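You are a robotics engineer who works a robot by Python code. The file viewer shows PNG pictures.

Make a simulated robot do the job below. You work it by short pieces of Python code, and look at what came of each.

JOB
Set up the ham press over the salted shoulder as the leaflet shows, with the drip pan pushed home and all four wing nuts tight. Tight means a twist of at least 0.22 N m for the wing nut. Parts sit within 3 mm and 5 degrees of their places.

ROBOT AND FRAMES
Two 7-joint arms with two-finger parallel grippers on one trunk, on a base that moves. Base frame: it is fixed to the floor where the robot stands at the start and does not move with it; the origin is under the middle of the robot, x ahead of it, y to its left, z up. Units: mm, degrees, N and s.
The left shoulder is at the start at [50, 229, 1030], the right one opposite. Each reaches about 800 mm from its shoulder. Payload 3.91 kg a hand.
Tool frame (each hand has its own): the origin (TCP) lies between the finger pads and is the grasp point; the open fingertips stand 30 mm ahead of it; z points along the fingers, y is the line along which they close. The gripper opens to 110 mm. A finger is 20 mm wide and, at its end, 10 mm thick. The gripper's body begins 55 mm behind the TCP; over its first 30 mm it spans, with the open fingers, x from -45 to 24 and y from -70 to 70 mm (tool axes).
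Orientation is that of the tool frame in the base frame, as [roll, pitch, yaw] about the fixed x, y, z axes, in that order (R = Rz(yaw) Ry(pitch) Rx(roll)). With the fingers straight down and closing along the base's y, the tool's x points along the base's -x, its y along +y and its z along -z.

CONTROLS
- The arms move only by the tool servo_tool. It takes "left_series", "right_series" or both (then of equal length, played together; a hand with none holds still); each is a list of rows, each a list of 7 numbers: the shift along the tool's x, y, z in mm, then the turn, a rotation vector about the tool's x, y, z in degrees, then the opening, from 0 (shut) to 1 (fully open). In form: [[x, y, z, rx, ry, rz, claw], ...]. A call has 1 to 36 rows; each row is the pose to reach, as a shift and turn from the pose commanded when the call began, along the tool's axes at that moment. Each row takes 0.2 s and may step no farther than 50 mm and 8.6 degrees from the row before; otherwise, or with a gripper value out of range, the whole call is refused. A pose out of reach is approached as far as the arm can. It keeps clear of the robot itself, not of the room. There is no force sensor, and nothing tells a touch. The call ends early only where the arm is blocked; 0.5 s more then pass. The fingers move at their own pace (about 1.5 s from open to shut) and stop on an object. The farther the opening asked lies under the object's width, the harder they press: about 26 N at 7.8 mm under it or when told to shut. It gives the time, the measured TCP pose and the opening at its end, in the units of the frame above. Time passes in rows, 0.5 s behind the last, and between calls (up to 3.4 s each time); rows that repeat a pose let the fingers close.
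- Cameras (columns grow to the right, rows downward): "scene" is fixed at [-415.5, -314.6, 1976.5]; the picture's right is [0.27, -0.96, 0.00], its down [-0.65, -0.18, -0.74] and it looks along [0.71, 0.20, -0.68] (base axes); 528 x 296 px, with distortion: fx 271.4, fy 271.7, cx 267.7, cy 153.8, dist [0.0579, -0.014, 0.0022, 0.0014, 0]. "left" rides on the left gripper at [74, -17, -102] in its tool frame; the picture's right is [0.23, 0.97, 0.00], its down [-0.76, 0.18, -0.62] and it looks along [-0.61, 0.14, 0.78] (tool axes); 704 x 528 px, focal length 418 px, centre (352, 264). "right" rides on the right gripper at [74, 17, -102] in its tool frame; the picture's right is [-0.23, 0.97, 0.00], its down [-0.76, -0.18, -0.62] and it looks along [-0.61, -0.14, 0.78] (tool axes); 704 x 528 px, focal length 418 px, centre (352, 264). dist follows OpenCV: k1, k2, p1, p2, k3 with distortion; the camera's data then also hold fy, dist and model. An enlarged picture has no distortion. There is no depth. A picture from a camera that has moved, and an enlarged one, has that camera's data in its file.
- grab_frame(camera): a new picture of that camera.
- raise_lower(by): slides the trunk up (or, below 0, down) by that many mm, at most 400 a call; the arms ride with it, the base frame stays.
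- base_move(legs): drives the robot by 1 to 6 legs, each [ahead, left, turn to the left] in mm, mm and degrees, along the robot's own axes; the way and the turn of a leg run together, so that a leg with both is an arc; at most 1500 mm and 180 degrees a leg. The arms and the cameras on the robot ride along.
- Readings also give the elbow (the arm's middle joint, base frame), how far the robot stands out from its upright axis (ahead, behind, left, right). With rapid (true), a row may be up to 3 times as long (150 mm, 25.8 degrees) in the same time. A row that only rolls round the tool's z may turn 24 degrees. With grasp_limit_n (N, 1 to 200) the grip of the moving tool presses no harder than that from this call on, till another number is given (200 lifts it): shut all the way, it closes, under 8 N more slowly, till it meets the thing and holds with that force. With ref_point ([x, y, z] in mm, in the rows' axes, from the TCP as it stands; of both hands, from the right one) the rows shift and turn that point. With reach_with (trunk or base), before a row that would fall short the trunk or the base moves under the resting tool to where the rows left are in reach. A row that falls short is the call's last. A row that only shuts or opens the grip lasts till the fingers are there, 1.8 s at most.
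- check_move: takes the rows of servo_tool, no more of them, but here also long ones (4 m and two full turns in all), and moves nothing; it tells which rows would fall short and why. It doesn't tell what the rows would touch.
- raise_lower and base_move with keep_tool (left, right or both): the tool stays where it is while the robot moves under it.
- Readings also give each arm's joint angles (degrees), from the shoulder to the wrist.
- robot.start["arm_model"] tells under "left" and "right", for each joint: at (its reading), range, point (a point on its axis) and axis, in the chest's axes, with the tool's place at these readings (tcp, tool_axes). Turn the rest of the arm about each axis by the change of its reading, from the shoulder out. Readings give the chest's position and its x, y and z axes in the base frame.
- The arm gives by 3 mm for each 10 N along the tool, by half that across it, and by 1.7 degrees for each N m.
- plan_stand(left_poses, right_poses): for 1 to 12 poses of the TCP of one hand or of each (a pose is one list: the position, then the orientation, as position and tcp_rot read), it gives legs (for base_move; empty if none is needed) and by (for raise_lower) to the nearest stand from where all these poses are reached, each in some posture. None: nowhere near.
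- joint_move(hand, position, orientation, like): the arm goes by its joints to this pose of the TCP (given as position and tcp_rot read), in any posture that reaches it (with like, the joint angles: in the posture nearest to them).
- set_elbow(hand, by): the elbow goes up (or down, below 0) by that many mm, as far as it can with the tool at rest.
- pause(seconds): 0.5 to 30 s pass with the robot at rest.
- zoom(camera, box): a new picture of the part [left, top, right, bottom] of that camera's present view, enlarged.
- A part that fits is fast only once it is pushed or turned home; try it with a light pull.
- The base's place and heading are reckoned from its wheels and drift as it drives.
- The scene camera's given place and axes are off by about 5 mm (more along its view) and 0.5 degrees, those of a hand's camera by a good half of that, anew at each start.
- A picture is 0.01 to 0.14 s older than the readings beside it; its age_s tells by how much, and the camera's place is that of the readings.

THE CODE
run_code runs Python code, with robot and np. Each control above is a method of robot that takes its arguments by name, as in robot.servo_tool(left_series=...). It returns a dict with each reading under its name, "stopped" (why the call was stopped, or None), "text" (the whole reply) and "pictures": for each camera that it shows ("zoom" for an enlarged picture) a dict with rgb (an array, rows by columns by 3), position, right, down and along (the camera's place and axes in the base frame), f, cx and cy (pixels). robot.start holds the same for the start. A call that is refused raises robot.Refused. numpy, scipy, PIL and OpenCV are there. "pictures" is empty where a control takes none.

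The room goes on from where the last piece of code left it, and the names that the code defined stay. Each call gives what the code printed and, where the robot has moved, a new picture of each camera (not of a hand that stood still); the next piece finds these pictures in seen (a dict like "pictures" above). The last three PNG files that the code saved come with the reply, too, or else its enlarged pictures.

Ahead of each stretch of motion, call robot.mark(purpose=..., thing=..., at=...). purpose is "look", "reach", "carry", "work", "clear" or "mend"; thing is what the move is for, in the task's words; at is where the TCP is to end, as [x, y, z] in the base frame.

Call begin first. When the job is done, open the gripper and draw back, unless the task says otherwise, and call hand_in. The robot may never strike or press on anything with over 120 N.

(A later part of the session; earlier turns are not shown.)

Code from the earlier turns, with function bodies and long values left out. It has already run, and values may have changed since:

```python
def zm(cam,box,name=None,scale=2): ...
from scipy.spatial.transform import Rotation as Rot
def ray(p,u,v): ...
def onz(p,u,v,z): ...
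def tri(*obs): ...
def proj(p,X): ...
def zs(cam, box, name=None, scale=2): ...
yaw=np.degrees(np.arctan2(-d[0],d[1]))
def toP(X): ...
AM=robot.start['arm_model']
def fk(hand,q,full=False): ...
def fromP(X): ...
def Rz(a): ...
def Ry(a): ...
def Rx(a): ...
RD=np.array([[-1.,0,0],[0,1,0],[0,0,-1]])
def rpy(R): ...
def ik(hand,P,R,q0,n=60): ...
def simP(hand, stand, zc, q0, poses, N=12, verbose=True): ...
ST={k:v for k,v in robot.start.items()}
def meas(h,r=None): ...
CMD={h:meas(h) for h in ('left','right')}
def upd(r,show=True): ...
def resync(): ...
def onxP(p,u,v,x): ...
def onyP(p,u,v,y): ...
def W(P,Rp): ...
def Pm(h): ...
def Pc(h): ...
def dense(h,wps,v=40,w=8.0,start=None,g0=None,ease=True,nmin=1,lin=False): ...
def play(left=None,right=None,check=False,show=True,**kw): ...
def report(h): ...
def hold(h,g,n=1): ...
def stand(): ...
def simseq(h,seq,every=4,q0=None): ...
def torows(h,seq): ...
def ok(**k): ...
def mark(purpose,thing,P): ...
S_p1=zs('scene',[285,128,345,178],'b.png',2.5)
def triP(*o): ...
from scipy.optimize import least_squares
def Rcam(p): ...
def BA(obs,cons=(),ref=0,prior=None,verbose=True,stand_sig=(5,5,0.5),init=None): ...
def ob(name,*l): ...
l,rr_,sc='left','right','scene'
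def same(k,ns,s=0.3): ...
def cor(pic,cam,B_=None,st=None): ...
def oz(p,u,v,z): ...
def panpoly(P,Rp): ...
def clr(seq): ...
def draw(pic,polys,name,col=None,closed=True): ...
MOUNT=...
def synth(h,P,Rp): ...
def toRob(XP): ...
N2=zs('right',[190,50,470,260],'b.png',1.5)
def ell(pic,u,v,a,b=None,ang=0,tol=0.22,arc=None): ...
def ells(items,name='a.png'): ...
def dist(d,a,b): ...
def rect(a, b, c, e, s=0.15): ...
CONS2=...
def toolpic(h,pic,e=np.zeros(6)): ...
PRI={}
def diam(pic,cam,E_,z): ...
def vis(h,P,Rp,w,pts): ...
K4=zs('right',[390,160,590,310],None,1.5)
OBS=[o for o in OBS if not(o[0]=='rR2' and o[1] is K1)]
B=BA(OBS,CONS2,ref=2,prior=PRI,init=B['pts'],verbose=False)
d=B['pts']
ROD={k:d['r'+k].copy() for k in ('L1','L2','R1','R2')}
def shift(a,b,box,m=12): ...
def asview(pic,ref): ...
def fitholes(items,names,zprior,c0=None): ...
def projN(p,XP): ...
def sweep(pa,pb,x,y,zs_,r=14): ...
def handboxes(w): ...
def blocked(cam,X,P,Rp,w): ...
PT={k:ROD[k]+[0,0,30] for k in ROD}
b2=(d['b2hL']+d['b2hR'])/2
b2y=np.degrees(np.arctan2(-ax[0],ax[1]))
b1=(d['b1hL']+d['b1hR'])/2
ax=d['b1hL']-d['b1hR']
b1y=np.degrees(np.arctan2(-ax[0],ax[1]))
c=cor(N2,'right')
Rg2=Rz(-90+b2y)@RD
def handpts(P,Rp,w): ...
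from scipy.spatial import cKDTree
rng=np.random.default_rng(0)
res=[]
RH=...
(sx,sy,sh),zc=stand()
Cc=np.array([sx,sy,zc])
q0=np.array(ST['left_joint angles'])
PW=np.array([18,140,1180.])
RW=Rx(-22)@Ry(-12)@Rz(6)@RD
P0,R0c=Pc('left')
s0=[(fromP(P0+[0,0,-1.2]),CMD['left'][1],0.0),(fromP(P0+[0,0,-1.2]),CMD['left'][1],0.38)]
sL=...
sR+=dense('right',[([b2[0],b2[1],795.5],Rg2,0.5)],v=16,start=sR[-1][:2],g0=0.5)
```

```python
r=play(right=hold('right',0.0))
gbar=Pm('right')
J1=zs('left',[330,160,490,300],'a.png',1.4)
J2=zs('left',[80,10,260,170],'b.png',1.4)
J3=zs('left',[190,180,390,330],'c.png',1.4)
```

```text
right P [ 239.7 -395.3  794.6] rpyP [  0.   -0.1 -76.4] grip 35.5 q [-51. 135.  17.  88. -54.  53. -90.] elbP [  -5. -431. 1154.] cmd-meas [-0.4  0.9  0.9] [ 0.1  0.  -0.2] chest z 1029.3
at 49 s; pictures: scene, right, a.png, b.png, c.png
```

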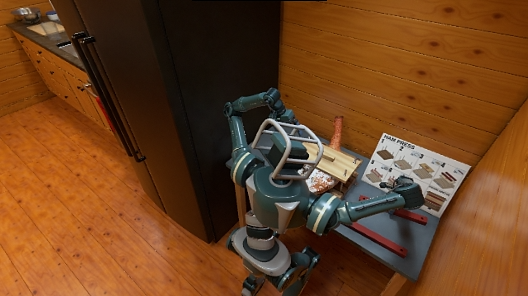

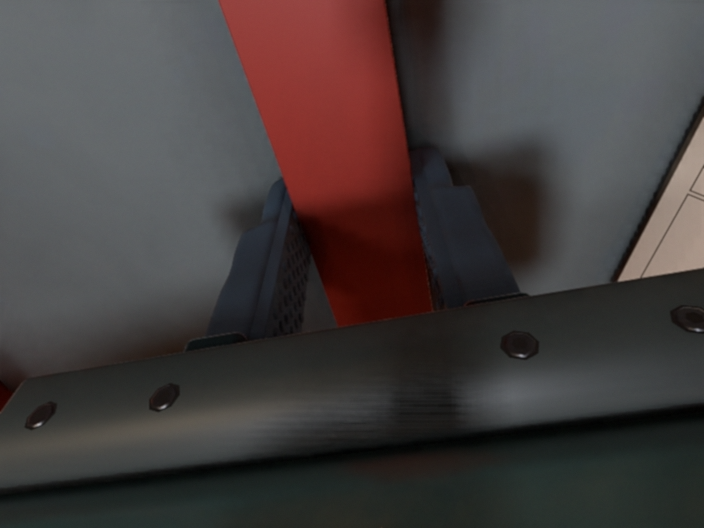

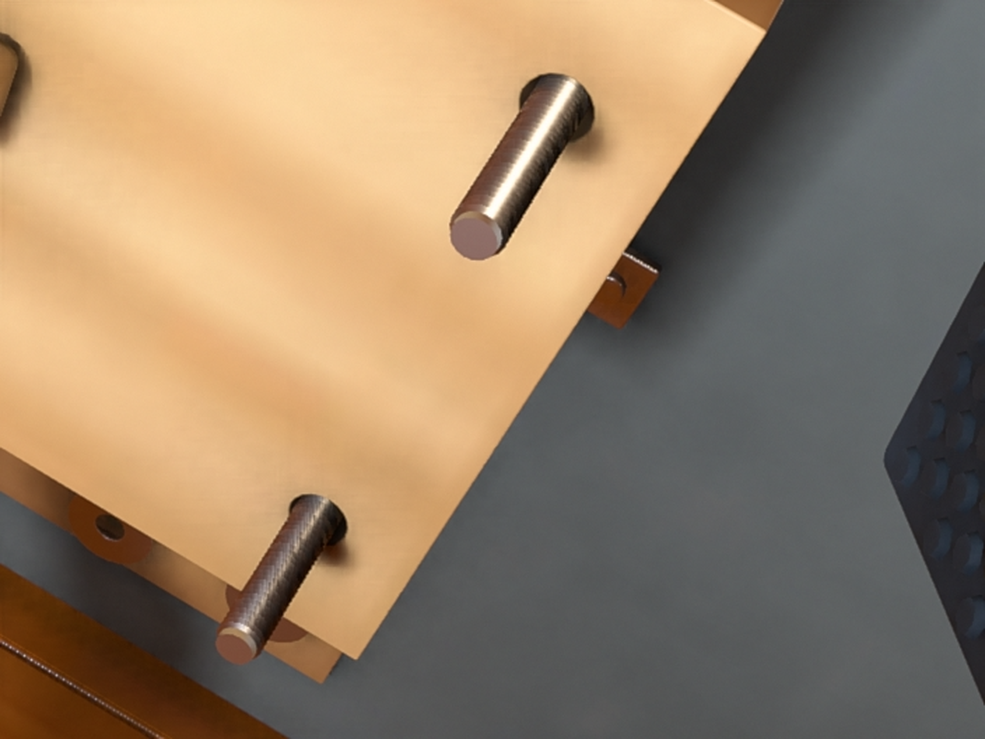

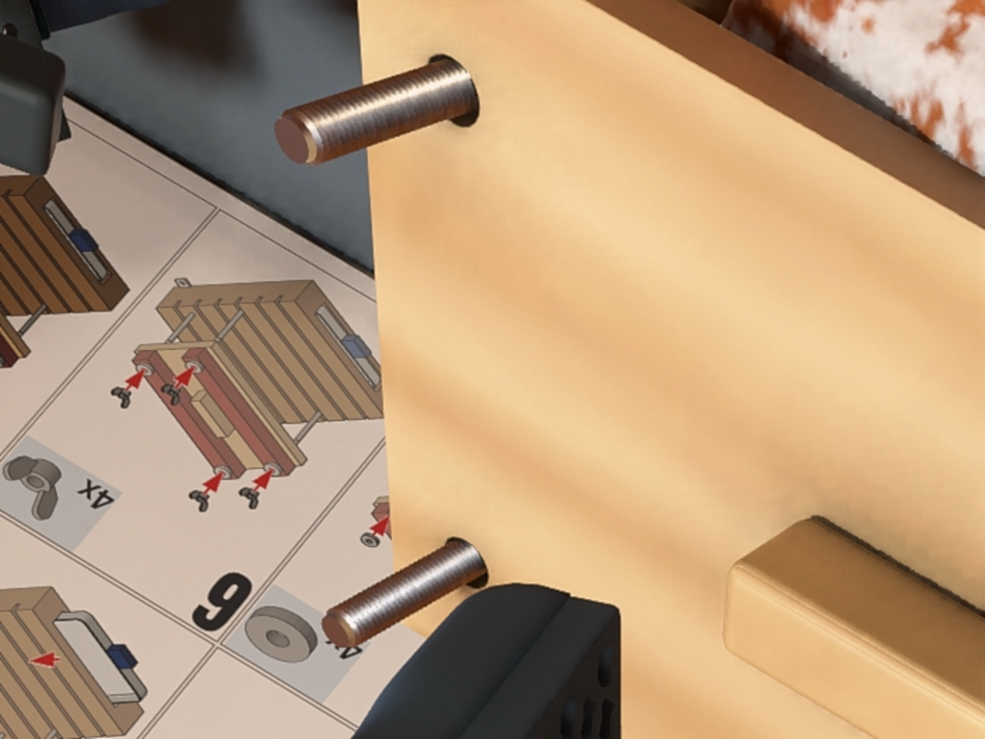

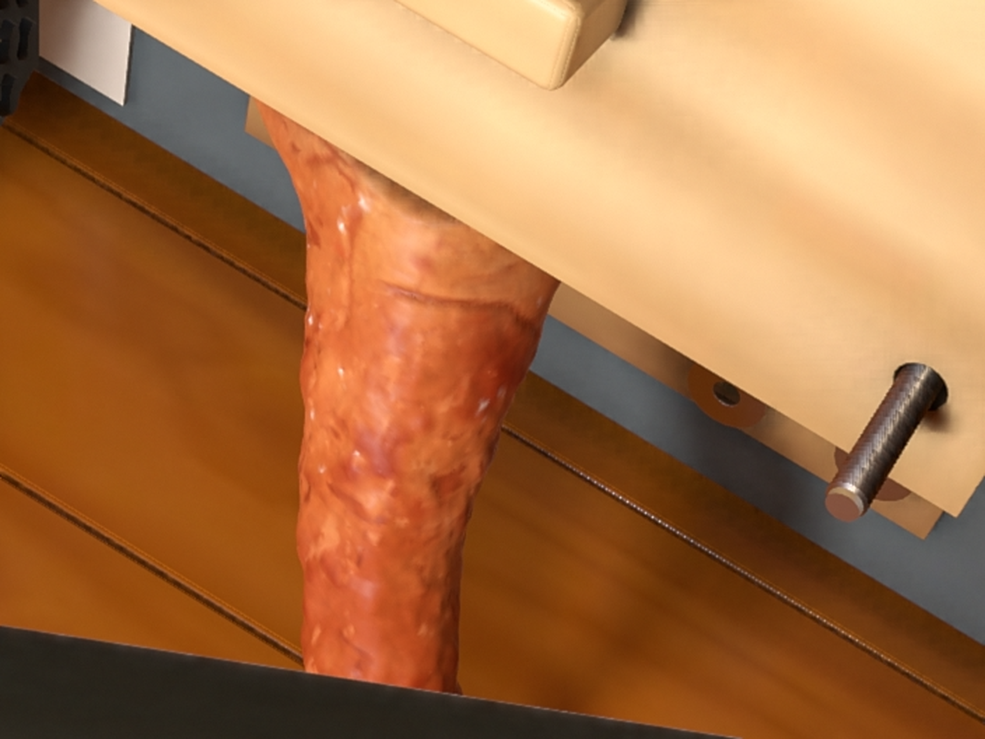

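```python
E=ells([(J1,476,238,25,21,20),(J1,236,649,19,14,20),(J2,291,139,24,15,70),(J2,336,630,19,12,65)],'a.png')
for n,e,pic in zip(('rL1','rL2','rR1','rR2'),E,(J1,J1,J2,J2)): ob(n,(pic,l,2,e[0],e[1],1.0))
ob('wL2',(J1,l,2,110,526,2),(K4,rr_,2,153,523,3));ob('trayBL',(J1,l,2,323,684,2),(S_p1,sc,0,762,201,2))
B=BA(OBS,CONS2,ref=2,prior=PRI,init=B['pts'],verbose=False);d=B['pts']
ROD={k:d['r'+k].copy() for k in ('L1','L2','R1','R2')};print(ROD,d['wL2'],d['trayBL'])
rc=sum(ROD.values())/4;ax=ROD['L1']+ROD['L2']-ROD['R1']-ROD['R2'];ryaw=np.degrees(np.arctan2(-ax[0],ax[1]));print(rc,ryaw)
print('board top',onyP(cor(J1,'left'),557,107,ROD['L1'][1]),onxP(cor(J1,'left'),557,107,ROD['L1'][0]),onxP(cor(J1,'left'),319,521,ROD['L2'][0]),onyP(cor(J2,'left'),452,90,ROD['R1'][1]))
c2=(ROD['L2']+ROD['R2'])/2;Rt=Rz(ryaw-90)@RD
off=(gbar[0]-b2)@Rz(b2y)[:,1];print('off',off)
tgt=np.array([c2[0],c2[1]+off,1023.5])
sq=dense('right',[([b2[0],b2[1],815],Rg2,0)],v=12,ease=False)
sq+=dense('right',[([246,-385,920],Rz(-81)@RD,0),([254,-335,1025],Rz(-87)@RD,0),([258,-200,1042],Rt,0),([tgt[0],tgt[1]-35,1036],Rt,0),(tgt,Rt,0)],v=34,start=sq[-1][:2])
print([tuple(toP(s[0]).round().tolist()) for s in sq]);simseq('right',sq,5)
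if ok(right=sq):
    mark('carry','bar',tgt)
    r=play(right=sq)
    J4=zs('left',[330,160,490,300],None,1.4);J5=zs('left',[80,10,260,170],None,1.4)
    J6=zs('left',[300,255,400,330],'b.png',1.2);J7=zs('left',[60,115,160,190],'c.png',1.2)
```

```text
[475.5 235.7  47.2  54.5] 71
[236.6 647.6  31.2  41. ] 67
[292.8 137.4  30.9  53.9] 81
[339.  629.7  28.6  46.3] 74
{'L1': array([141.1, 143.3, 984.7]), 'L2': array([256.9, 144.2, 984.7]), 'R1': array([ 143.3, -140.2,  984.7]), 'R2': array([ 259.2, -139.3,  984.6])} [485.1  84.3 773. ] [505.4 174.5 765.7]
[200.1   2.  984.7] 0.44794101778192
board top [141.9 143.3 941.1] [141.1 143.3 942.2] [256.9 145.1 943.1] [ 144.3 -140.2  943.2]
off -0.9723749260039555
[(239.0, -394.0, 805.0), (239.0, -394.0, 815.0), (240.0, -394.0, 831.0), (242.0, -392.0, 859.0), (244.0, -389.0, 891.0), (246.0, -384.0, 923.0), (248.0, -377.0, 955.0), (251.0, -366.0, 985.0), (253.0, -349.0, 1013.0), (255.0, -322.0, 1029.0), (256.0, -290.0, 1035.0), (257.0, -258.0, 1039.0), (258.0, -225.0, 1041.0), (258.0, -193.0, 1042.0), (258.0, -160.0, 1042.0), (258.0, -128.0, 1041.0), (258.0, -95.0, 1040.0), (258.0, -63.0, 1038.0), (258.0, -30.0, 1036.0), (258.0, -9.0, 1028.0), (258.0, 2.0, 1024.0)]
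4 [ 244. -389.  891.] [-39. 136.  17.  87. -50.  65. -89.] err 0.0 0.0 elbow [ -32. -429. 1194.]
9 [ 255. -322. 1029.] [-31. 147.  24.  79. -40.  82. -79.] err 0.0 0.0 elbow [ -39. -381. 1247.]
14 [ 258. -160. 1042.] [-65. 147.  89.  79. -71. 106. -40.] err 5.9 1.4 elbow [  56. -371. 1143.]
15 [ 258. -128. 1041.] [-56. 147.  75.  80. -62.  96. -38.] err 34.3 7.8 elbow [  37. -372. 1175.]
16 [ 258.  -95. 1040.] [-56. 147.  75.  80. -62.  93. -33.] err 59.5 13.4 elbow [  37. -372. 1176.]
17 [ 258.  -63. 1038.] [-56. 147.  75.  80. -61.  90. -28.] err 85.7 19.0 elbow [  37. -372. 1176.]
18 [ 258.  -30. 1036.] [-56. 147.  75.  80. -62.  87. -23.] err 112.7 24.6 elbow [  37. -372. 1176.]
19 [ 258.   -9. 1028.] [-66. 147.  89.  96. -70.  83. -26.] err 63.8 17.3 elbow [  57. -371. 1139.]
20 [ 258.    2. 1024.] [-66. 147.  88.  97. -70.  80. -25.] err 68.2 18.4 elbow [  57. -371. 1139.]
21 rows: right hand would fall short: row 15, 16, 17, 18, 19, 20, 21 (row 15: joint 1, 2 at its end (1 is at the shoulder); short by 8.0 mm and 0.0 degrees; another posture of the arm reaches the last pose; with reach_with the robot looks for a place from which the rows are in reach)
at 49 s; pictures: scene, a.png
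```

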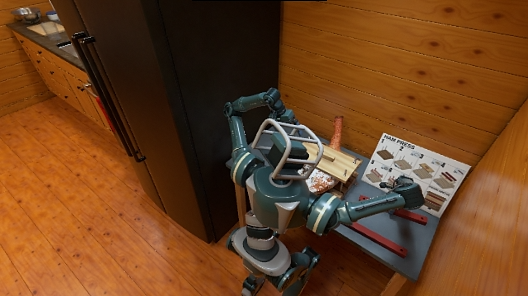

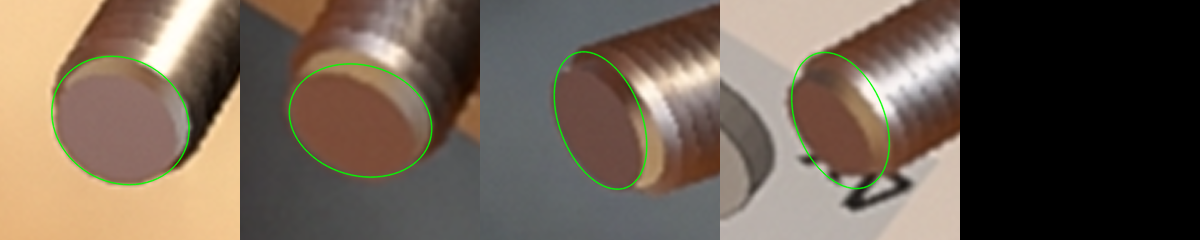

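```python
OBS=OBS[:-8]+OBS[-4:]
for n,uv,pic in zip(('rL1','rL2','rR1','rR2'),[(474.8,238.3),(235.8,649.3),(291.5,138.5),(337,631)],(J1,J1,J2,J2)): ob(n,(pic,l,2,*uv,1.0))
B=BA(OBS,CONS2,ref=2,prior=PRI,init=B['pts'],verbose=False);d=B['pts']
ROD={k:d['r'+k].copy() for k in ('L1','L2','R1','R2')};print(ROD)
rc=sum(ROD.values())/4;ax=ROD['L1']+ROD['L2']-ROD['R1']-ROD['R2'];ryaw=np.degrees(np.arctan2(-ax[0],ax[1]));print(rc,ryaw)
(sx,sy,sh),zc=stand();Cc=np.array([sx,sy,zc])
barT=np.array([[x,y,z] for x in np.linspace(-164,164,9) for y in (-18,18) for z in (9,34)])
def jpath(qa,qb,n=12,show=True):
    out=[]
    for s in np.linspace(0,1,n+1):
        q=qa+(qb-qa)*s;p,R,pts,_=fk('right',q,True);p=p+Cc;Q=p+barT@R.T
        out.append((p,R,Q,pts[3]+Cc,pts[5]+Cc))
        if show: print(round(s,2),p.round(),rpy(R@RD.T).round(),'bar y',Q[:,1].min().round(),Q[:,1].max().round(),'x',Q[:,0].min().round(),Q[:,0].max().round(),'zmin',Q[:,2].min().round(),'elb',(pts[3]+Cc).round())
    return out
qnow=np.array(ST['right_joint angles'])
qa=ik('right',np.array([225,-380,960])-Cc,Rz(-80)@RD,qnow)[0];print(qa.round())
for seed in ([120,20,-98,80,-58,94,-25],[100,30,-80,80,-90,110,-25]):
    qb,e,ea,el=ik('right',np.array([255,-60,1050])-Cc,Rz(-90)@RD,seed);print(qb.round(),e,ea)
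    _=jpath(qa,qb,10)
```

```text
{'L1': array([141.2, 143.4, 984.7]), 'L2': array([257. , 144.3, 984.8]), 'R1': array([ 143.4, -140.2,  984.8]), 'R2': array([ 259.2, -139.3,  984.7])}
[200.2   2.  984.8] 0.43262735796207946
[-29. 137.  17.  89. -48.  74. -88.]
[121.  17. -99.  72. -62.  99. -35.] 1.6755350921879023e-06 6.839659564575785e-07
0.0 [ 225. -380.  960.] [  0.   0. -80.] bar y -545.0 -215.0 x 179.0 271.0 zmin 926.0 elb [ -63. -427. 1222.]
0.1 [ 188. -464.  978.] [  5.   7. -97.] bar y -627.0 -296.0 x 151.0 230.0 zmin 924.0 elb [-129. -472. 1198.]
0.2 [ 156. -508.  958.] [   4.   17. -110.] bar y -659.0 -346.0 x 86.0 233.0 zmin 875.0 elb [-173. -506. 1148.]
0.3 [ 147. -510.  918.] [  -2.   28. -120.] bar y -641.0 -362.0 x 62.0 241.0 zmin 810.0 elb [-187. -525. 1085.]
0.4 [ 166. -474.  882.] [ -10.   37. -125.] bar y -584.0 -338.0 x 76.0 264.0 zmin 754.0 elb [-167. -529. 1024.]
0.5 [ 202. -407.  866.] [ -19.   42. -126.] bar y -505.0 -278.0 x 115.0 293.0 zmin 728.0 elb [-120. -518.  982.]
0.6 [ 239. -323.  878.] [ -23.   44. -121.] bar y -423.0 -191.0 x 161.0 316.0 zmin 738.0 elb [ -57. -493.  969.]
0.7 [ 263. -236.  912.] [ -22.   40. -110.] bar y -350.0 -93.0 x 197.0 323.0 zmin 777.0 elb [   7. -455.  989.]
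0.8 [ 270. -159.  956.] [-16.  31. -99.] bar y -293.0 -2.0 x 224.0 308.0 zmin 838.0 elb [  57. -407. 1039.]
0.9 [ 265.  -99. 1002.] [ -9.  17. -91.] bar y -253.0 68.0 x 238.0 285.0 zmin 919.0 elb [  80. -351. 1108.]
1.0 [ 255.  -60. 1050.] [ -0.  -0. -90.] bar y -224.0 104.0 x 237.0 273.0 zmin 1016.0 elb [  71. -290. 1182.]
[106.  16. -74.  72. -81. 114. -30.] 0.0005958785967181058 2.1070756710694176e-05
0.0 [ 225. -380.  960.] [  0.   0. -80.] bar y -545.0 -215.0 x 179.0 271.0 zmin 926.0 elb [ -63. -427. 1222.]
0.1 [ 190. -460.  979.] [  4.   5. -96.] bar y -624.0 -293.0 x 155.0 228.0 zmin 929.0 elb [-124. -472. 1197.]
0.2 [ 157. -507.  963.] [   4.   14. -109.] bar y -662.0 -343.0 x 90.0 229.0 zmin 890.0 elb [-167. -505. 1148.]
0.3 [ 143. -517.  926.] [  -1.   23. -118.] bar y -655.0 -363.0 x 58.0 235.0 zmin 831.0 elb [-182. -524. 1085.]
0.4 [ 155. -491.  888.] [  -9.   30. -123.] bar y -613.0 -347.0 x 63.0 254.0 zmin 774.0 elb [-167. -529. 1024.]
0.5 [ 186. -436.  866.] [ -16.   35. -125.] bar y -549.0 -297.0 x 95.0 282.0 zmin 742.0 elb [-125. -518.  976.]
0.6 [ 224. -362.  870.] [ -20.   36. -121.] bar y -476.0 -220.0 x 140.0 308.0 zmin 742.0 elb [ -66. -493.  952.]
0.7 [ 256. -279.  897.] [ -20.   34. -112.] bar y -403.0 -129.0 x 183.0 323.0 zmin 775.0 elb [  -2. -455.  958.]
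0.8 [ 272. -197.  942.] [ -16.   27. -102.] bar y -337.0 -36.0 x 218.0 318.0 zmin 835.0 elb [  55. -406.  992.]
0.9 [ 271. -122.  996.] [ -9.  15. -94.] bar y -279.0 45.0 x 238.0 298.0 zmin 918.0 elb [  91. -349. 1049.]
1.0 [ 255.  -60. 1050.] [  0.   0. -90.] bar y -224.0 104.0 x 237.0 273.0 zmin 1016.0 elb [ 100. -286. 1116.]
at 49 s; pictures: none, as the robot has not moved
```

```python
rgR=np.array(AM['right']['range'])
def seg(qa,qb,n=8):
    o=[]
    for s in np.linspace(0,1,n+1):
        p,R,pts,_=fk('right',qa+(qb-qa)*s,True);o.append((p+Cc,R,pts[3]+Cc))
    return o
def pen(o):
    r=[]
    for p,R,el in o:
        Q=p+barT@R.T
        r+=[max(0,-570-Q[:,1].min()),max(0,840-Q[:,2].min()),max(0,Q[:,0].max()-330),max(0,-20-Q[:,0].min()),
            np.maximum(0,np.minimum(Q[:,1]+200,1015-Q[:,2])).max()]
    return np.array(r)
def cost(x):
    qs=[x[:7],x[7:14],x[14:21]];o=seg(qs[0],qs[1])+seg(qs[1],qs[2])[1:]
    P=np.array([a[0] for a in o]);tilt=np.array([np.degrees(np.arccos(np.clip(-a[1][2,2],-1,1))) for a in o]);yw=np.array([rpy(a[1]@RD.T)[2] for a in o])
    full=np.r_[[[240,-395,830]],P,[[258,-20,1040]]];dl=np.linalg.norm(np.diff(full,axis=0),axis=1)
    return np.r_[pen(o),np.sqrt(dl+1e-3)*1.0,tilt*0.5,tilt[[0,-1]]*3,(yw+88)*0.15,(yw[[0,-1]]-[-80,-90])*2,(qs[0][:3]-qa[:3])*np.array([.15,.4,.15]),np.diff(P,2,axis=0).ravel()*.15]
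x0=np.r_[qa,[40,90,-30,115,-80,105,-70],[121,17,-99,72,-62,99,-35]]
s=least_squares(cost,x0,bounds=(np.tile(rgR[:,0]+4,3),np.tile(rgR[:,1]-4,3)),max_nfev=120)
QS=s.x.reshape(3,7);print(QS.round())
_=jpath(QS[0],QS[1],6);_=jpath(QS[1],QS[2],6)
```

```text
[[-20. 129.   8. 107. -57.  67. -80.]
 [ 67.  99. -28. 126. -66. 111. -53.]
 [123.  50. -88. 105. -61. 110. -29.]]
0.0 [ 164. -377.  908.] [ -0.  -0. -80.] bar y -541.0 -212.0 x 118.0 210.0 zmin 874.0 elb [-103. -457. 1209.]
0.17 [ 133. -396.  944.] [  1.   0. -86.] bar y -561.0 -231.0 x 105.0 163.0 zmin 909.0 elb [-153. -475. 1202.]
0.33 [ 103. -405.  968.] [  2.   2. -91.] bar y -569.0 -240.0 x 83.0 124.0 zmin 928.0 elb [-193. -490. 1180.]
0.5 [  77. -406.  985.] [  3.   4. -93.] bar y -570.0 -239.0 x 50.0 106.0 zmin 939.0 elb [-221. -504. 1150.]
0.67 [  56. -401.  997.] [  4.   5. -94.] bar y -564.0 -234.0 x 27.0 88.0 zmin 948.0 elb [-233. -514. 1116.]
0.83 [  40. -392. 1008.] [  5.   4. -93.] bar y -556.0 -225.0 x 14.0 71.0 zmin 960.0 elb [-231. -522. 1085.]
1.0 [  29. -383. 1021.] [  8.   2. -92.] bar y -547.0 -218.0 x 7.0 57.0 zmin 980.0 elb [-217. -527. 1060.]
0.0 [  29. -383. 1021.] [  8.   2. -92.] bar y -547.0 -218.0 x 7.0 57.0 zmin 980.0 elb [-217. -527. 1060.]
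0.17 [  55. -360. 1017.] [  6.   8. -91.] bar y -522.0 -193.0 x 35.0 79.0 zmin 958.0 elb [-177. -529. 1042.]
0.33 [  80. -332. 1020.] [  5.  12. -89.] bar y -490.0 -164.0 x 61.0 102.0 zmin 951.0 elb [-134. -524. 1038.]
0.5 [ 101. -299. 1028.] [  3.  13. -88.] bar y -458.0 -132.0 x 78.0 126.0 zmin 958.0 elb [ -91. -513. 1049.]
0.67 [ 118. -267. 1041.] [  1.  11. -87.] bar y -426.0 -98.0 x 93.0 144.0 zmin 976.0 elb [ -55. -495. 1072.]
0.83 [ 130. -236. 1055.] [ -0.   6. -88.] bar y -398.0 -68.0 x 106.0 155.0 zmin 1003.0 elb [ -27. -472. 1106.]
1.0 [ 139. -210. 1071.] [  0.  -0. -90.] bar y -374.0 -46.0 x 121.0 157.0 zmin 1037.0 elb [ -12. -443. 1148.]
at 49 s; pictures: none, as the robot has not moved
```

```python
sq=dense('right',[([b2[0]-1,b2[1],815],Rg2,0)],v=12,ease=False)
sq+=dense('right',[([215,-385,875],Rz(-78)@RD,0),([160,-372,945],Rz(-82)@RD,0)],v=32,start=sq[-1][:2])
if ok(right=sq):
    mark('carry','bar',[258,2,1023.5])
    r=play(right=sq)
qa=np.array(ST['right_joint angles'])
def pen(o):
    r=[]
    for p,R,el in o:
        Q=p+barT@R.T
        r+=[max(0,-560-Q[:,1].min()),max(0,860-Q[:,2].min()),max(0,Q[:,0].max()-330),max(0,-10-Q[:,0].min()),
            np.maximum(0,np.minimum(np.minimum(Q[:,1]+200,Q[:,0]-70),1020-Q[:,2])).max()]
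    return np.array(r)*4
def cost(x):
    qs=[qa,x[:7],x[7:14]];o=seg(qs[0],qs[1])+seg(qs[1],qs[2])[1:]
    P=np.array([a[0] for a in o]);tilt=np.array([np.degrees(np.arccos(np.clip(-a[1][2,2],-1,1))) for a in o]);yw=np.array([rpy(a[1]@RD.T)[2] for a in o])
    full=np.r_[P,[[258,-20,1040]]];dl=np.linalg.norm(np.diff(full,axis=0),axis=1)
    return np.r_[pen(o),np.sqrt(dl+1e-3)*1.0,tilt*0.6,tilt[[-1]]*3,(yw+88)*0.15,(yw[[-1]]+90)*2,np.diff(P,2,axis=0).ravel()*.15]
s=least_squares(cost,QS[1:].ravel(),bounds=(np.tile(rgR[:,0]+5,2),np.tile(rgR[:,1]-5,2)),max_nfev=150)
Q2=s.x.reshape(2,7);print(Q2.round())
_=jpath(qa,Q2[0],6);_=jpath(Q2[0],Q2[1],6)
```

```text
9 rows: every row is in reach
right P [ 159.5 -373.   945.1] rpyP [  0.1  -0.1 -81.9] grip 35.5 q [-15. 132.   8. 107. -53.  70. -79.] elbP [-117. -449. 1223.] cmd-meas [ 0.5  1.  -0.1] [ 0.1  0.1 -0.1] chest z 1029.3
Traceback (most recent call last):
  File "code59", line 19, in <module>
    s=least_squares(cost,QS[1:].ravel(),bounds=(np.tile(rgR[:,0]+5,2),np.tile(rgR[:,1]-5,2)),max_nfev=150)
ValueError: Initial guess is outside of provided bounds
at 52 s; pictures: scene, right
```

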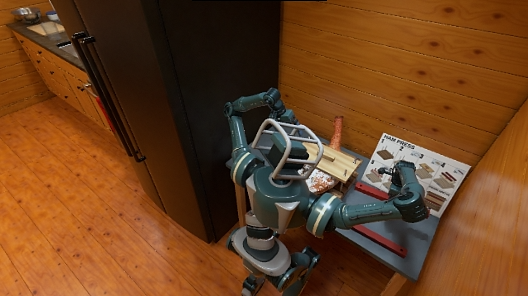

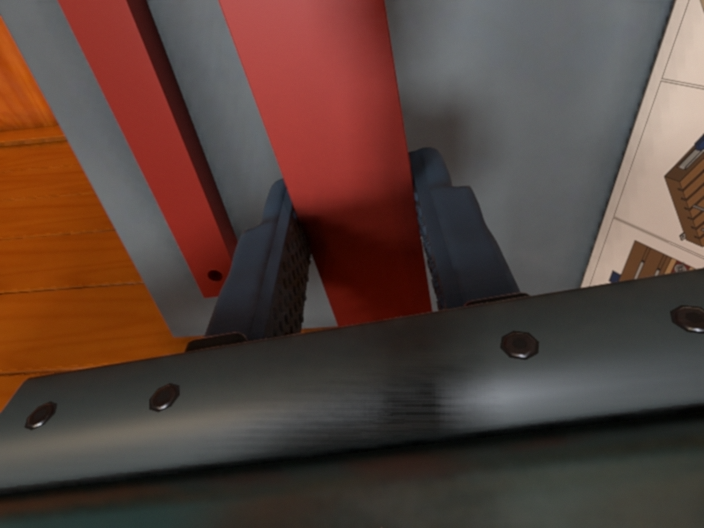

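```python
lo,hi=np.tile(rgR[:,0]+4,2),np.tile(rgR[:,1]-4,2)
s=least_squares(cost,np.clip(QS[1:].ravel(),lo+.1,hi-.1),bounds=(lo,hi),max_nfev=150)
Q2=s.x.reshape(2,7);print(Q2.round())
_=jpath(qa,Q2[0],6);_=jpath(Q2[0],Q2[1],8)
RB1=zs('right',[170,230,270,305],None,1.2)
```

```text
[[ 70.  94. -35. 135. -69. 111. -48.]
 [140.  50. -92. 110. -46. 111. -22.]]
0.0 [ 160. -372.  944.] [  0.  -0. -82.] bar y -537.0 -207.0 x 119.0 201.0 zmin 910.0 elb [-117. -449. 1225.]
0.17 [ 119. -392.  964.] [  0.   1. -88.] bar y -556.0 -226.0 x 95.0 143.0 zmin 927.0 elb [-167. -472. 1208.]
0.33 [  84. -397.  972.] [  0.   3. -92.] bar y -561.0 -231.0 x 61.0 107.0 zmin 930.0 elb [-205. -491. 1179.]
0.5 [  57. -391.  973.] [  0.   4. -93.] bar y -555.0 -225.0 x 31.0 84.0 zmin 928.0 elb [-226. -507. 1141.]
0.67 [  39. -379.  974.] [  1.   4. -92.] bar y -543.0 -213.0 x 16.0 64.0 zmin 928.0 elb [-230. -518. 1103.]
0.83 [  29. -364.  977.] [  3.   2. -90.] bar y -528.0 -199.0 x 11.0 49.0 zmin 937.0 elb [-218. -526. 1070.]
1.0 [  23. -350.  985.] [  6.  -3. -87.] bar y -516.0 -186.0 x -2.0 52.0 zmin 941.0 elb [-194. -529. 1048.]
0.0 [  23. -350.  985.] [  6.  -3. -87.] bar y -516.0 -186.0 x -2.0 52.0 zmin 941.0 elb [-194. -529. 1048.]
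0.12 [  37. -330.  993.] [  6.   2. -87.] bar y -494.0 -164.0 x 10.0 68.0 zmin 951.0 elb [-166. -528. 1040.]
0.25 [  50. -309. 1005.] [  5.   6. -85.] bar y -472.0 -141.0 x 19.0 83.0 zmin 952.0 elb [-137. -525. 1040.]
0.38 [  59. -288. 1021.] [  4.   9. -84.] bar y -449.0 -119.0 x 26.0 95.0 zmin 961.0 elb [-109. -518. 1049.]
0.5 [  66. -266. 1039.] [  3.   9. -84.] bar y -427.0 -98.0 x 31.0 103.0 zmin 978.0 elb [ -84. -508. 1067.]
0.62 [  70. -246. 1059.] [  2.   9. -84.] bar y -408.0 -78.0 x 34.0 107.0 zmin 1000.0 elb [ -64. -496. 1091.]
0.75 [  71. -227. 1079.] [  1.   7. -84.] bar y -390.0 -59.0 x 38.0 105.0 zmin 1027.0 elb [ -51. -481. 1122.]
0.88 [  70. -210. 1100.] [ -0.   3. -87.] bar y -374.0 -44.0 x 42.0 98.0 zmin 1057.0 elb [ -47. -464. 1156.]
1.0 [  67. -196. 1122.] [  0.  -0. -90.] bar y -360.0 -32.0 x 48.0 85.0 zmin 1087.0 elb [ -52. -444. 1192.]
at 52 s; pictures: 133_zoom.png
```

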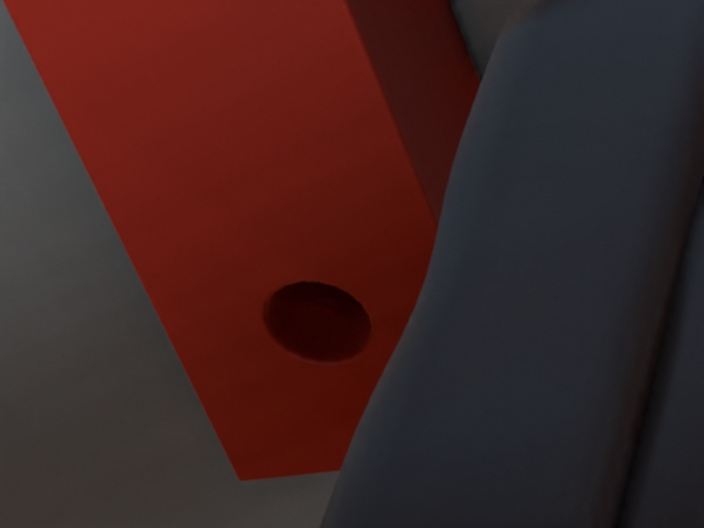

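```python
def jmove(h,q):
    p,R=fk(h,q);Rc=np.array(ST['chest axes']).T;u,s_,vt=np.linalg.svd(Rc);Rc=u@vt
    pw=Rc@p+np.array(ST['chest position']);Rw=Rc@R
    r=robot.joint_move(hand=h,position=[float(x) for x in pw],orientation=[float(x) for x in rpy(Rw)],like=[float(x) for x in q])
    upd(r,False);CMD[h]=(pw,Rw)
    if r.get('stopped'): print(r['text'])
    report(h);return r
r=jmove('right',Q2[0])
if not r.get('stopped') and np.abs(np.array(ST['right_joint angles'])-Q2[0]).max()<12:
    r=jmove('right',Q2[1])
```

```text
right P [  24.  -349.4  985. ] rpyP [  5.6  -2.9 -87.3] grip 35.5 q [ 54.  95. -19. 134. -68. 110. -48.] elbP [-197. -529. 1054.] cmd-meas [-0.8 -0.8  0.2] [-0.1 -0.1  0.1] chest z 1023.4
at 55 s; pictures: scene, right
```

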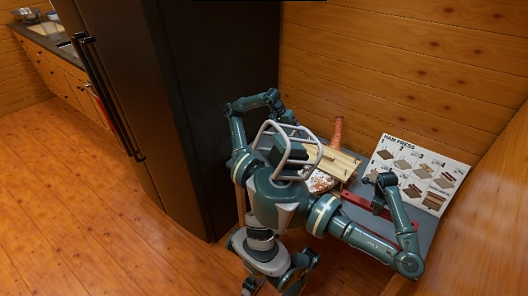

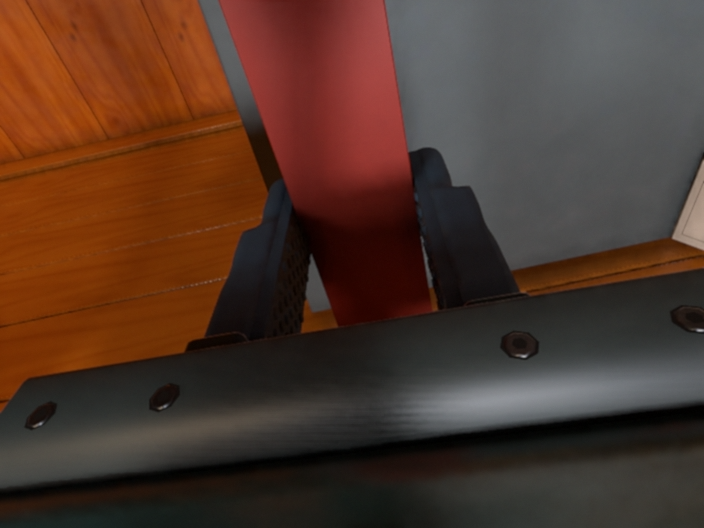

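```python
(sx,sy,sh),zc=stand();Cc=np.array([sx,sy,zc])
qa=np.array(ST['right_joint angles'])
_=jpath(qa,Q2[1],8)
def cost(x):
    o=seg(qa,x,10)
    P=np.array([a[0] for a in o]);tilt=np.array([np.degrees(np.arccos(np.clip(-a[1][2,2],-1,1))) for a in o]);yw=np.array([rpy(a[1]@RD.T)[2] for a in o])
    full=np.r_[P,[[258,-20,1040]]];dl=np.linalg.norm(np.diff(full,axis=0),axis=1)
    return np.r_[pen(o),np.sqrt(dl+1e-3)*1.0,tilt*0.6,tilt[[-1]]*3,(yw+88)*0.15,(yw[[-1]]+90)*2,np.diff(P,2,axis=0).ravel()*.15,max(0,x[1]-62)]
s=least_squares(cost,np.clip(Q2[1],lo[:7]+.1,hi[:7]-.1),bounds=(lo[:7],hi[:7]),max_nfev=150);q3=s.x;print(q3.round())
_=jpath(qa,q3,8)
```

```text
0.0 [  24. -350.  984.] [  6.  -3. -87.] bar y -516.0 -186.0 x -1.0 54.0 zmin 940.0 elb [-196. -529. 1051.]
0.12 [  37. -332.  989.] [  6.   4. -87.] bar y -496.0 -165.0 x 11.0 66.0 zmin 942.0 elb [-171. -530. 1034.]
0.25 [  49. -311.  999.] [  5.   9. -86.] bar y -472.0 -143.0 x 21.0 81.0 zmin 938.0 elb [-142. -527. 1028.]
0.38 [  59. -289. 1013.] [  4.  12. -85.] bar y -448.0 -120.0 x 27.0 94.0 zmin 945.0 elb [-112. -520. 1032.]
0.5 [  67. -266. 1031.] [  3.  13. -83.] bar y -425.0 -98.0 x 31.0 104.0 zmin 961.0 elb [ -84. -511. 1048.]
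0.62 [  71. -245. 1051.] [  1.  12. -83.] bar y -405.0 -76.0 x 33.0 109.0 zmin 984.0 elb [ -61. -498. 1073.]
0.75 [  72. -226. 1072.] [  0.   9. -84.] bar y -387.0 -57.0 x 36.0 108.0 zmin 1013.0 elb [ -47. -483. 1107.]
0.88 [  71. -209. 1094.] [ -0.   5. -86.] bar y -373.0 -42.0 x 41.0 100.0 zmin 1046.0 elb [ -43. -465. 1145.]
1.0 [  67. -197. 1116.] [  0.  -0. -90.] bar y -361.0 -33.0 x 49.0 85.0 zmin 1081.0 elb [ -51. -445. 1186.]
[ 145.   64. -103.  118.  -51.  111.  -32.]
0.0 [  24. -350.  984.] [  6.  -3. -87.] bar y -516.0 -186.0 x -1.0 54.0 zmin 940.0 elb [-196. -529. 1051.]
0.12 [  32. -337.  986.] [  5.   2. -87.] bar y -502.0 -171.0 x 6.0 62.0 zmin 944.0 elb [-179. -530. 1038.]
0.25 [  40. -323.  991.] [  5.   6. -86.] bar y -486.0 -155.0 x 12.0 72.0 zmin 939.0 elb [-159. -529. 1032.]
0.38 [  48. -308. 1000.] [  4.   8. -85.] bar y -469.0 -140.0 x 16.0 82.0 zmin 942.0 elb [-138. -526. 1035.]
0.5 [  54. -293. 1011.] [  3.   9. -84.] bar y -455.0 -125.0 x 20.0 90.0 zmin 952.0 elb [-118. -521. 1045.]
0.62 [  59. -281. 1025.] [  2.   8. -84.] bar y -443.0 -112.0 x 23.0 95.0 zmin 968.0 elb [-102. -515. 1064.]
0.75 [  61. -271. 1040.] [  1.   6. -84.] bar y -434.0 -103.0 x 27.0 95.0 zmin 989.0 elb [ -93. -508. 1088.]
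0.88 [  62. -265. 1057.] [  0.   3. -86.] bar y -429.0 -99.0 x 34.0 90.0 zmin 1015.0 elb [ -91. -499. 1117.]
1.0 [  60. -263. 1075.] [  0.  -0. -90.] bar y -428.0 -99.0 x 42.0 78.0 zmin 1040.0 elb [ -98. -489. 1148.]
at 55 s; pictures: none, as the robot has not moved
```

```python
r=jmove('right',Q2[1])
c2=(ROD['L2']+ROD['R2'])/2;Rt=Rz(ryaw-90)@RD;tgt=np.array([c2[0],c2[1]+off,1023.5])
sq=dense('right',[([190,-90,1075],Rt,0),([252,-8,1042],Rt,0),(tgt,Rt,0)],v=30)
LH=cKDTree(handpts(*Pm('left'),110))
print('clear of left hand',min(LH.query(np.r_[handpts(toP(p),Rz(-yaw)@R,36),toP(p)+barT@(Rz(-yaw)@R).T])[0].min() for p,R,g in sq))
simseq('right',sq,4)
if not r.get('stopped') and ok(right=sq):
    r=play(right=sq)
    J4=zs('left',[330,160,490,300],'a.png',1.4);J5=zs('left',[80,10,260,170],None,1.4)
    J6=zs('left',[300,255,400,330],'b.png',1.2);J7=zs('left',[60,115,160,190],'c.png',1.2);report('left')
```

```text
Traceback (most recent call last):
  File "code63", line 1, in <module>
    r=jmove('right',Q2[1])
  File "code61", line 4, in jmove
    r=robot.joint_move(hand=h,position=[float(x) for x in pw],orientation=[float(x) for x in rpy(Rw)],like=[float(x) for x in q])
Refused: it found no way there; nothing moved
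at 55 s; pictures: scene
```

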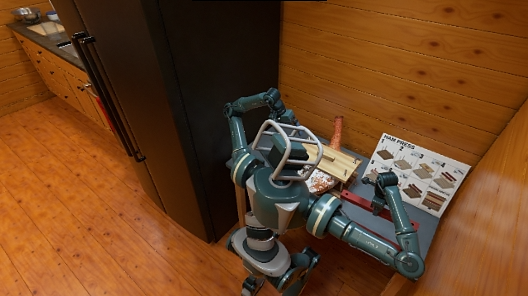

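```python
c2=(ROD['L2']+ROD['R2'])/2;Rt=Rz(ryaw-90)@RD;tgt=np.array([c2[0],c2[1]+off,1023.5])
sq=dense('right',[([50,-300,1025],Rx(2)@Rz(-89)@RD,0),([140,-170,1048],Rt,0),([245,-20,1042],Rt,0),(tgt,Rt,0)],v=30)
LH=cKDTree(handpts(*Pm('left'),110))
print('clear of left hand',min(LH.query(np.r_[handpts(toP(p),Rz(-yaw)@R,36),toP(p)+barT@(Rz(-yaw)@R).T])[0].min() for p,R,g in sq))
simseq('right',sq,2);ok(right=sq)
```

```text
clear of left hand 131.57306290712486
1 [  37. -324. 1011.] [126.  83. -87. 129. -62. 115. -40.] err 0.0 0.0 elbow [-144. -525. 1058.]
3 [  64. -278. 1032.] [126.  71. -87. 123. -58. 112. -32.] err 0.0 0.0 elbow [ -93. -506. 1094.]
5 [  96. -231. 1042.] [125.  59. -88. 117. -58. 108. -27.] err 0.0 0.0 elbow [ -46. -476. 1124.]
7 [ 130. -185. 1048.] [123.  48. -89. 109. -60. 106. -25.] err 0.0 0.0 elbow [  -5. -438. 1145.]
9 [ 163. -137. 1048.] [122.  38. -90. 100. -61. 104. -24.] err 0.0 0.0 elbow [  29. -394. 1158.]
11 [ 197.  -90. 1047.] [120.  28. -91.  90. -63. 102. -26.] err 0.0 0.0 elbow [  56. -346. 1164.]
13 [ 230.  -43. 1044.] [118.  17. -92.  77. -65. 102. -28.] err 0.0 0.0 elbow [  77. -292. 1165.]
15 [ 254.   -5. 1030.] [116.   9. -93.  67. -67. 101. -31.] err 0.0 0.0 elbow [  89. -248. 1158.]
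16 [ 258.    2. 1024.] [115.   8. -94.  66. -67. 100. -31.] err 0.0 0.0 elbow [  91. -241. 1154.]
17 rows: every row is in reach
at 55 s; pictures: scene
```

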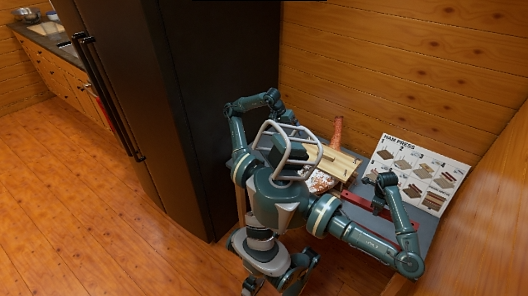

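```python
s1=dense('right',[([31,-328,1000],Rx(5)@Ry(-3)@Rz(-88)@RD,0)],v=5.5,ease=False)
sq=s1+dense('right',[([58,-283,1030],Rx(2)@Ry(-1)@Rz(-89)@RD,0),([140,-170,1048],Rt,0),([245,-20,1042],Rt,0),(tgt,Rt,0)],v=28,start=s1[-1][:2])
simseq('right',sq[:9],1)
if ok(right=sq):
    r=play(right=sq)
    J4=zs('left',[330,160,490,300],'a.png',1.4);J5=zs('left',[80,10,260,170],None,1.4)
    J6=zs('left',[300,255,400,330],'b.png',1.2);J7=zs('left',[60,115,160,190],'c.png',1.2);report('left')
```

```text
0 [  25. -347.  988.] [ 54.  93. -18. 134. -67. 112. -47.] err 0.0 0.0 elbow [-187. -530. 1044.]
1 [  26. -343.  990.] [ 55.  91. -17. 133. -66. 113. -45.] err 0.0 0.0 elbow [-178. -530. 1038.]
2 [  27. -339.  993.] [ 55.  89. -16. 132. -65. 114. -44.] err 0.0 0.0 elbow [-169. -530. 1032.]
3 [  28. -335.  995.] [ 60.  87. -21. 131. -64. 115. -43.] err 0.0 0.0 elbow [-163. -529. 1029.]
4 [  30. -332.  998.] [ 66.  87. -27. 130. -63. 115. -42.] err 0.0 0.0 elbow [-159. -529. 1029.]
5 [  31. -328. 1000.] [ 68.  86. -28. 130. -62. 115. -41.] err 0.0 0.0 elbow [-154. -528. 1028.]
6 [  36. -318. 1008.] [ 97.  84. -57. 129. -61. 115. -39.] err 0.0 0.0 elbow [-141. -526. 1041.]
7 [  46. -302. 1021.] [109.  78. -68. 126. -60. 115. -34.] err 0.0 0.0 elbow [-115. -520. 1057.]
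8 [  59. -281. 1031.] [114.  72. -74. 124. -59. 115. -30.] err 0.0 0.0 elbow [ -87. -508. 1076.]
23 rows: every row is in reach
right P [ 260.6    2.1 1023.3] rpyP [ -0.1   0.  -89.6] grip 35.5 q [113.   8. -91.  65. -70. 102. -31.] elbP [  93. -241. 1147.] cmd-meas [-2.5 -0.6  0.2] [ 0.  -0.1  0.1] chest z 1025.0
left P [  17.1  138.3 1179.1] rpyP [-23.2  -8.7  10.3] grip 108.3 q [131.  47. -64. 113. -45. 100. -85.] elbP [ -27.  453. 1180.] cmd-meas [0.9 1.7 0.9] [-0.2 -0.1 -0.1] chest z 1025.0
at 61 s; pictures: scene, right, a.png, b.png, c.png
```

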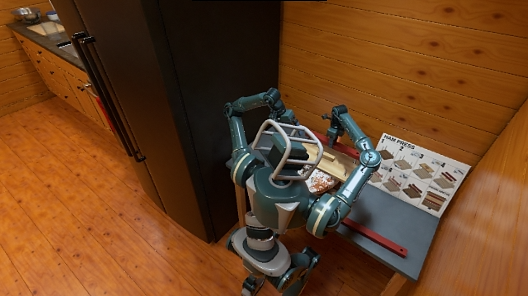

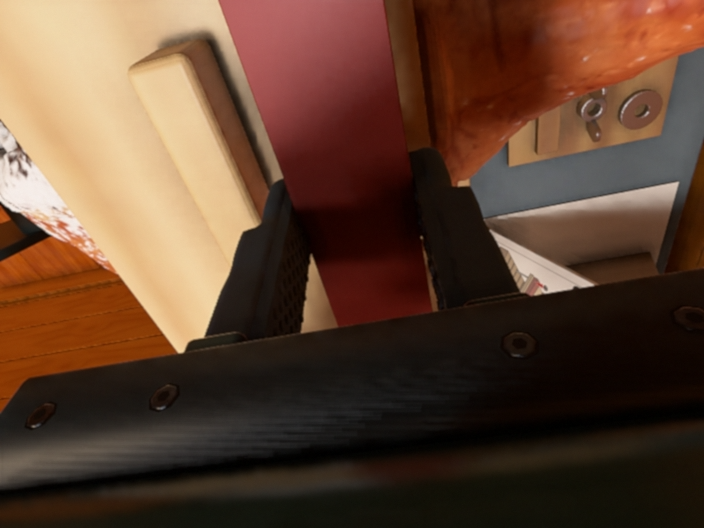

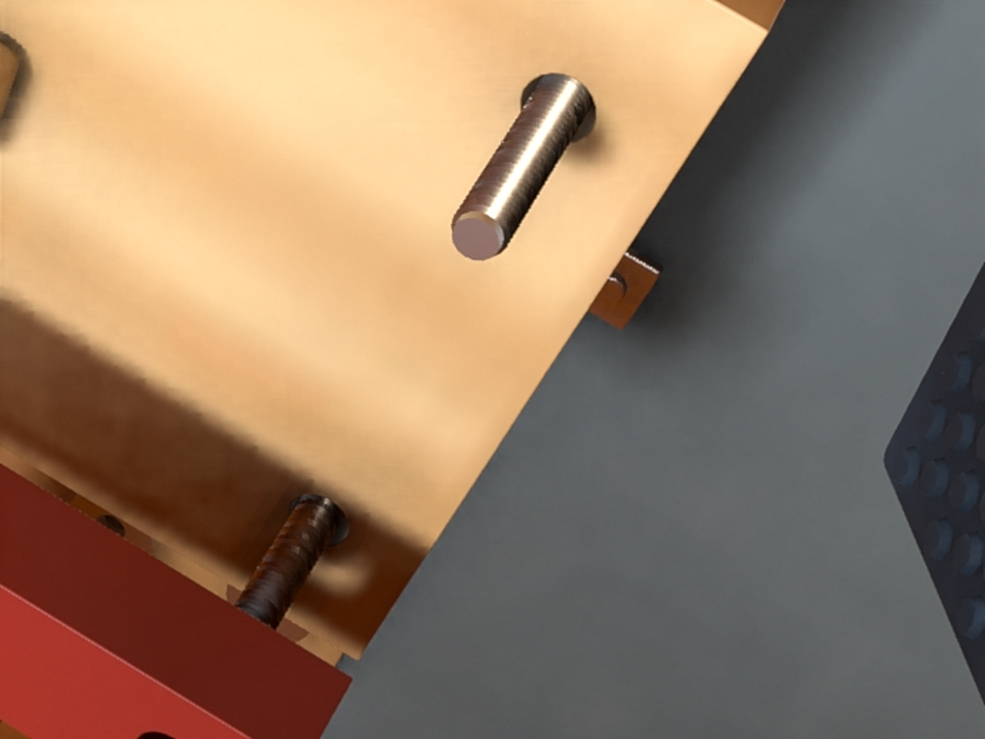

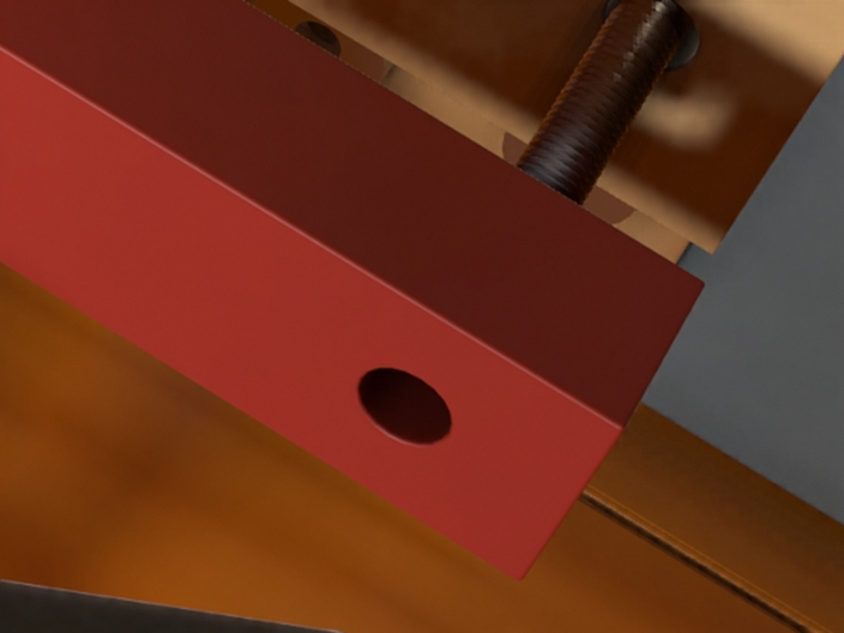

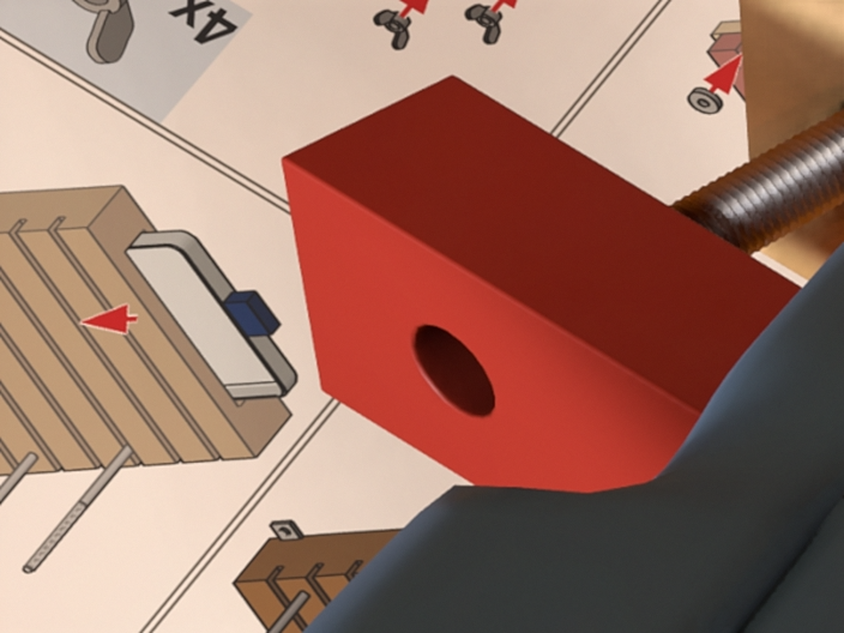

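```python
def refcam(pic,ref,shifts,cam):
    """camera of 'pic' derived from the fitted reference view; shifts: list of (ref pic, u, v, du, dv, P point)"""
    base=cor(asview(pic,ref),cam);R0_=Rcam(base)
    def mk(p,e):
        q=dict(p);q['position']=base['position']+R0_@e[:3];R2=R0_@Rot.from_rotvec(np.radians(e[3:])).as_matrix();q['right'],q['down'],q['along']=R2.T;return q
    def rs(e):
        r=[(proj(mk(rp,e),fromP(X))-proj(mk(rp,np.zeros(6)),fromP(X))-dv)/0.3 for rp,dv,X in shifts]
        return np.r_[np.ravel(r),e/np.array([.6,.6,.6,.06,.06,.06])]
    s=least_squares(rs,np.zeros(6));return mk(pic,s.x),s.x
sh1=shift(J1,J4,(440,190,520,275));sh2=shift(J2,J5,(262,95,340,175));sh3=shift(J1,J4,(590,240,670,335));print(sh1,sh2,sh3)
SH=[(J1,sh1[0],ROD['L1']),(J2,sh2[0],ROD['R1']),(J1,sh3[0],np.array([300,180,764]))]
E=ells([(J6,405,406,52,31,35),(J7,454,370,55,26,50)],'a.png')
def fitbar(items,names,h='right',dz=8.4):
    P,Rp=Pm(h);c0=(ROD[names[0]]+ROD[names[1]])/2;e=rpy(Rp@RD.T@Rz(90))
    def rs(x):
        Rm=Rx(x[3])@Rz(x[4]);r=[]
        for (c,u,v),n in zip(items,names): r+=list((proj(c,fromP(c0+x[:3]+Rm@(ROD[n]-c0)))-[u,v])/1.5)
        return np.r_[r,(c0[2]+x[2]-(P[2]-dz))/.8,(x[3]-e[0])/.15,(c0[0]+x[0]-P[0])/.8,(x[4]+ryaw-e[2])/.15]
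    s=least_squares(rs,np.zeros(5));print('dx,dy,dz,roll,dyaw',s.x.round(2).tolist(),s.fun.round(1).tolist());return s.x
c6,e=refcam(J6,J1,SH,'left');c7,_=refcam(J7,J1,SH,'left');print(e.round(2).tolist())
x=fitbar([(c6,*E[0][:2]),(c7,*E[1][:2])],['L2','R2'])
x_=fitbar([(cor(J6,'left'),*E[0][:2]),(cor(J7,'left'),*E[1][:2])],['L2','R2'])
```

```text
(array([ 1.8, -0.1]), 0.9954013824462891) (array([ 0.4, -0.7]), 0.9747225046157837) (array([1.6, 0.6]), 0.9870651364326477)
[404.6 405.9  62.2 102.7] 86
[454.7 371.   49.8 111.7] 77
[-0.08, 0.12, 0.49, 0.03, -0.02, -0.01]
dx,dy,dz,roll,dyaw [1.5, -1.07, 29.68, 0.12, -0.2] [-0.1, -0.2, -0.0, 0.5, -0.6, 0.8, -1.2, -1.0]
dx,dy,dz,roll,dyaw [2.37, -0.54, 29.53, 0.16, -0.15] [0.2, -0.1, -0.3, 0.3, -0.8, 1.1, -0.2, -0.6]
at 61 s; pictures: a.png
```

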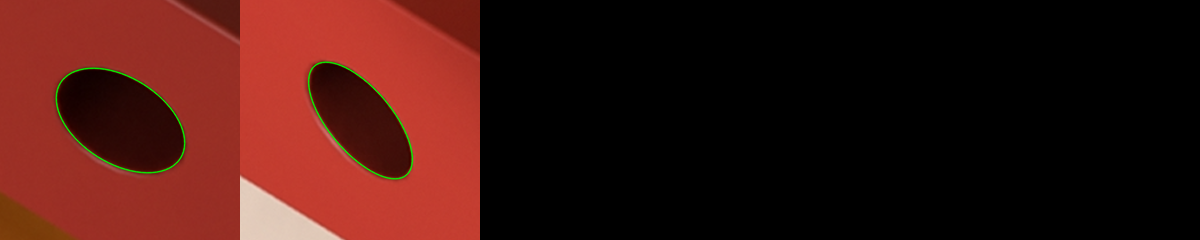

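```python
def tcp_from_cam(h,pic):
    t,M=MOUNT[h];R=Rcam(pic)@M.T;return toP(np.array(pic['position'])-R@t),Rz(-yaw)@R
Pa,Ra=tcp_from_cam('right',seen['right']);print(Pa,rpy(Ra@RD.T).round(2).tolist())
P0,R0c=Pc('right');Rt=Rz(0.17)@Rx(-0.05)@R0c;xy=P0[:2]+[-1.8,0.9]
mark('carry','bar',[xy[0],xy[1],975.5])
sq=dense('right',[([xy[0],xy[1],1021],Rt,0)],v=4,ease=False)
sq+=dense('right',[([xy[0],xy[1],1011],Rt,0)],v=3.4,ease=False,start=sq[-1][:2])
r=play(right=sq)
dP=Pc('right')[0]-Pm('right')[0];tl=rpy(Pm('right')[1]@RD.T@Rz(90))
J6b=zs('left',[300,255,400,330],'b.png',1.2);J7b=zs('left',[60,115,160,190],'c.png',1.2)
```

```text
[ 259.8    2.1 1023.9] [0.09, 0.19, -89.65]
right P [ 257.4    3.  1011.7] rpyP [  0.3   0.1 -89.4] grip 35.5 q [112.   8. -91.  68. -71. 100. -30.] elbP [  97. -247. 1142.] cmd-meas [-1.1 -0.6 -0.7] [-0.1  0.3  0. ] chest z 1025.1
at 62 s; pictures: scene, right, b.png, c.png
```

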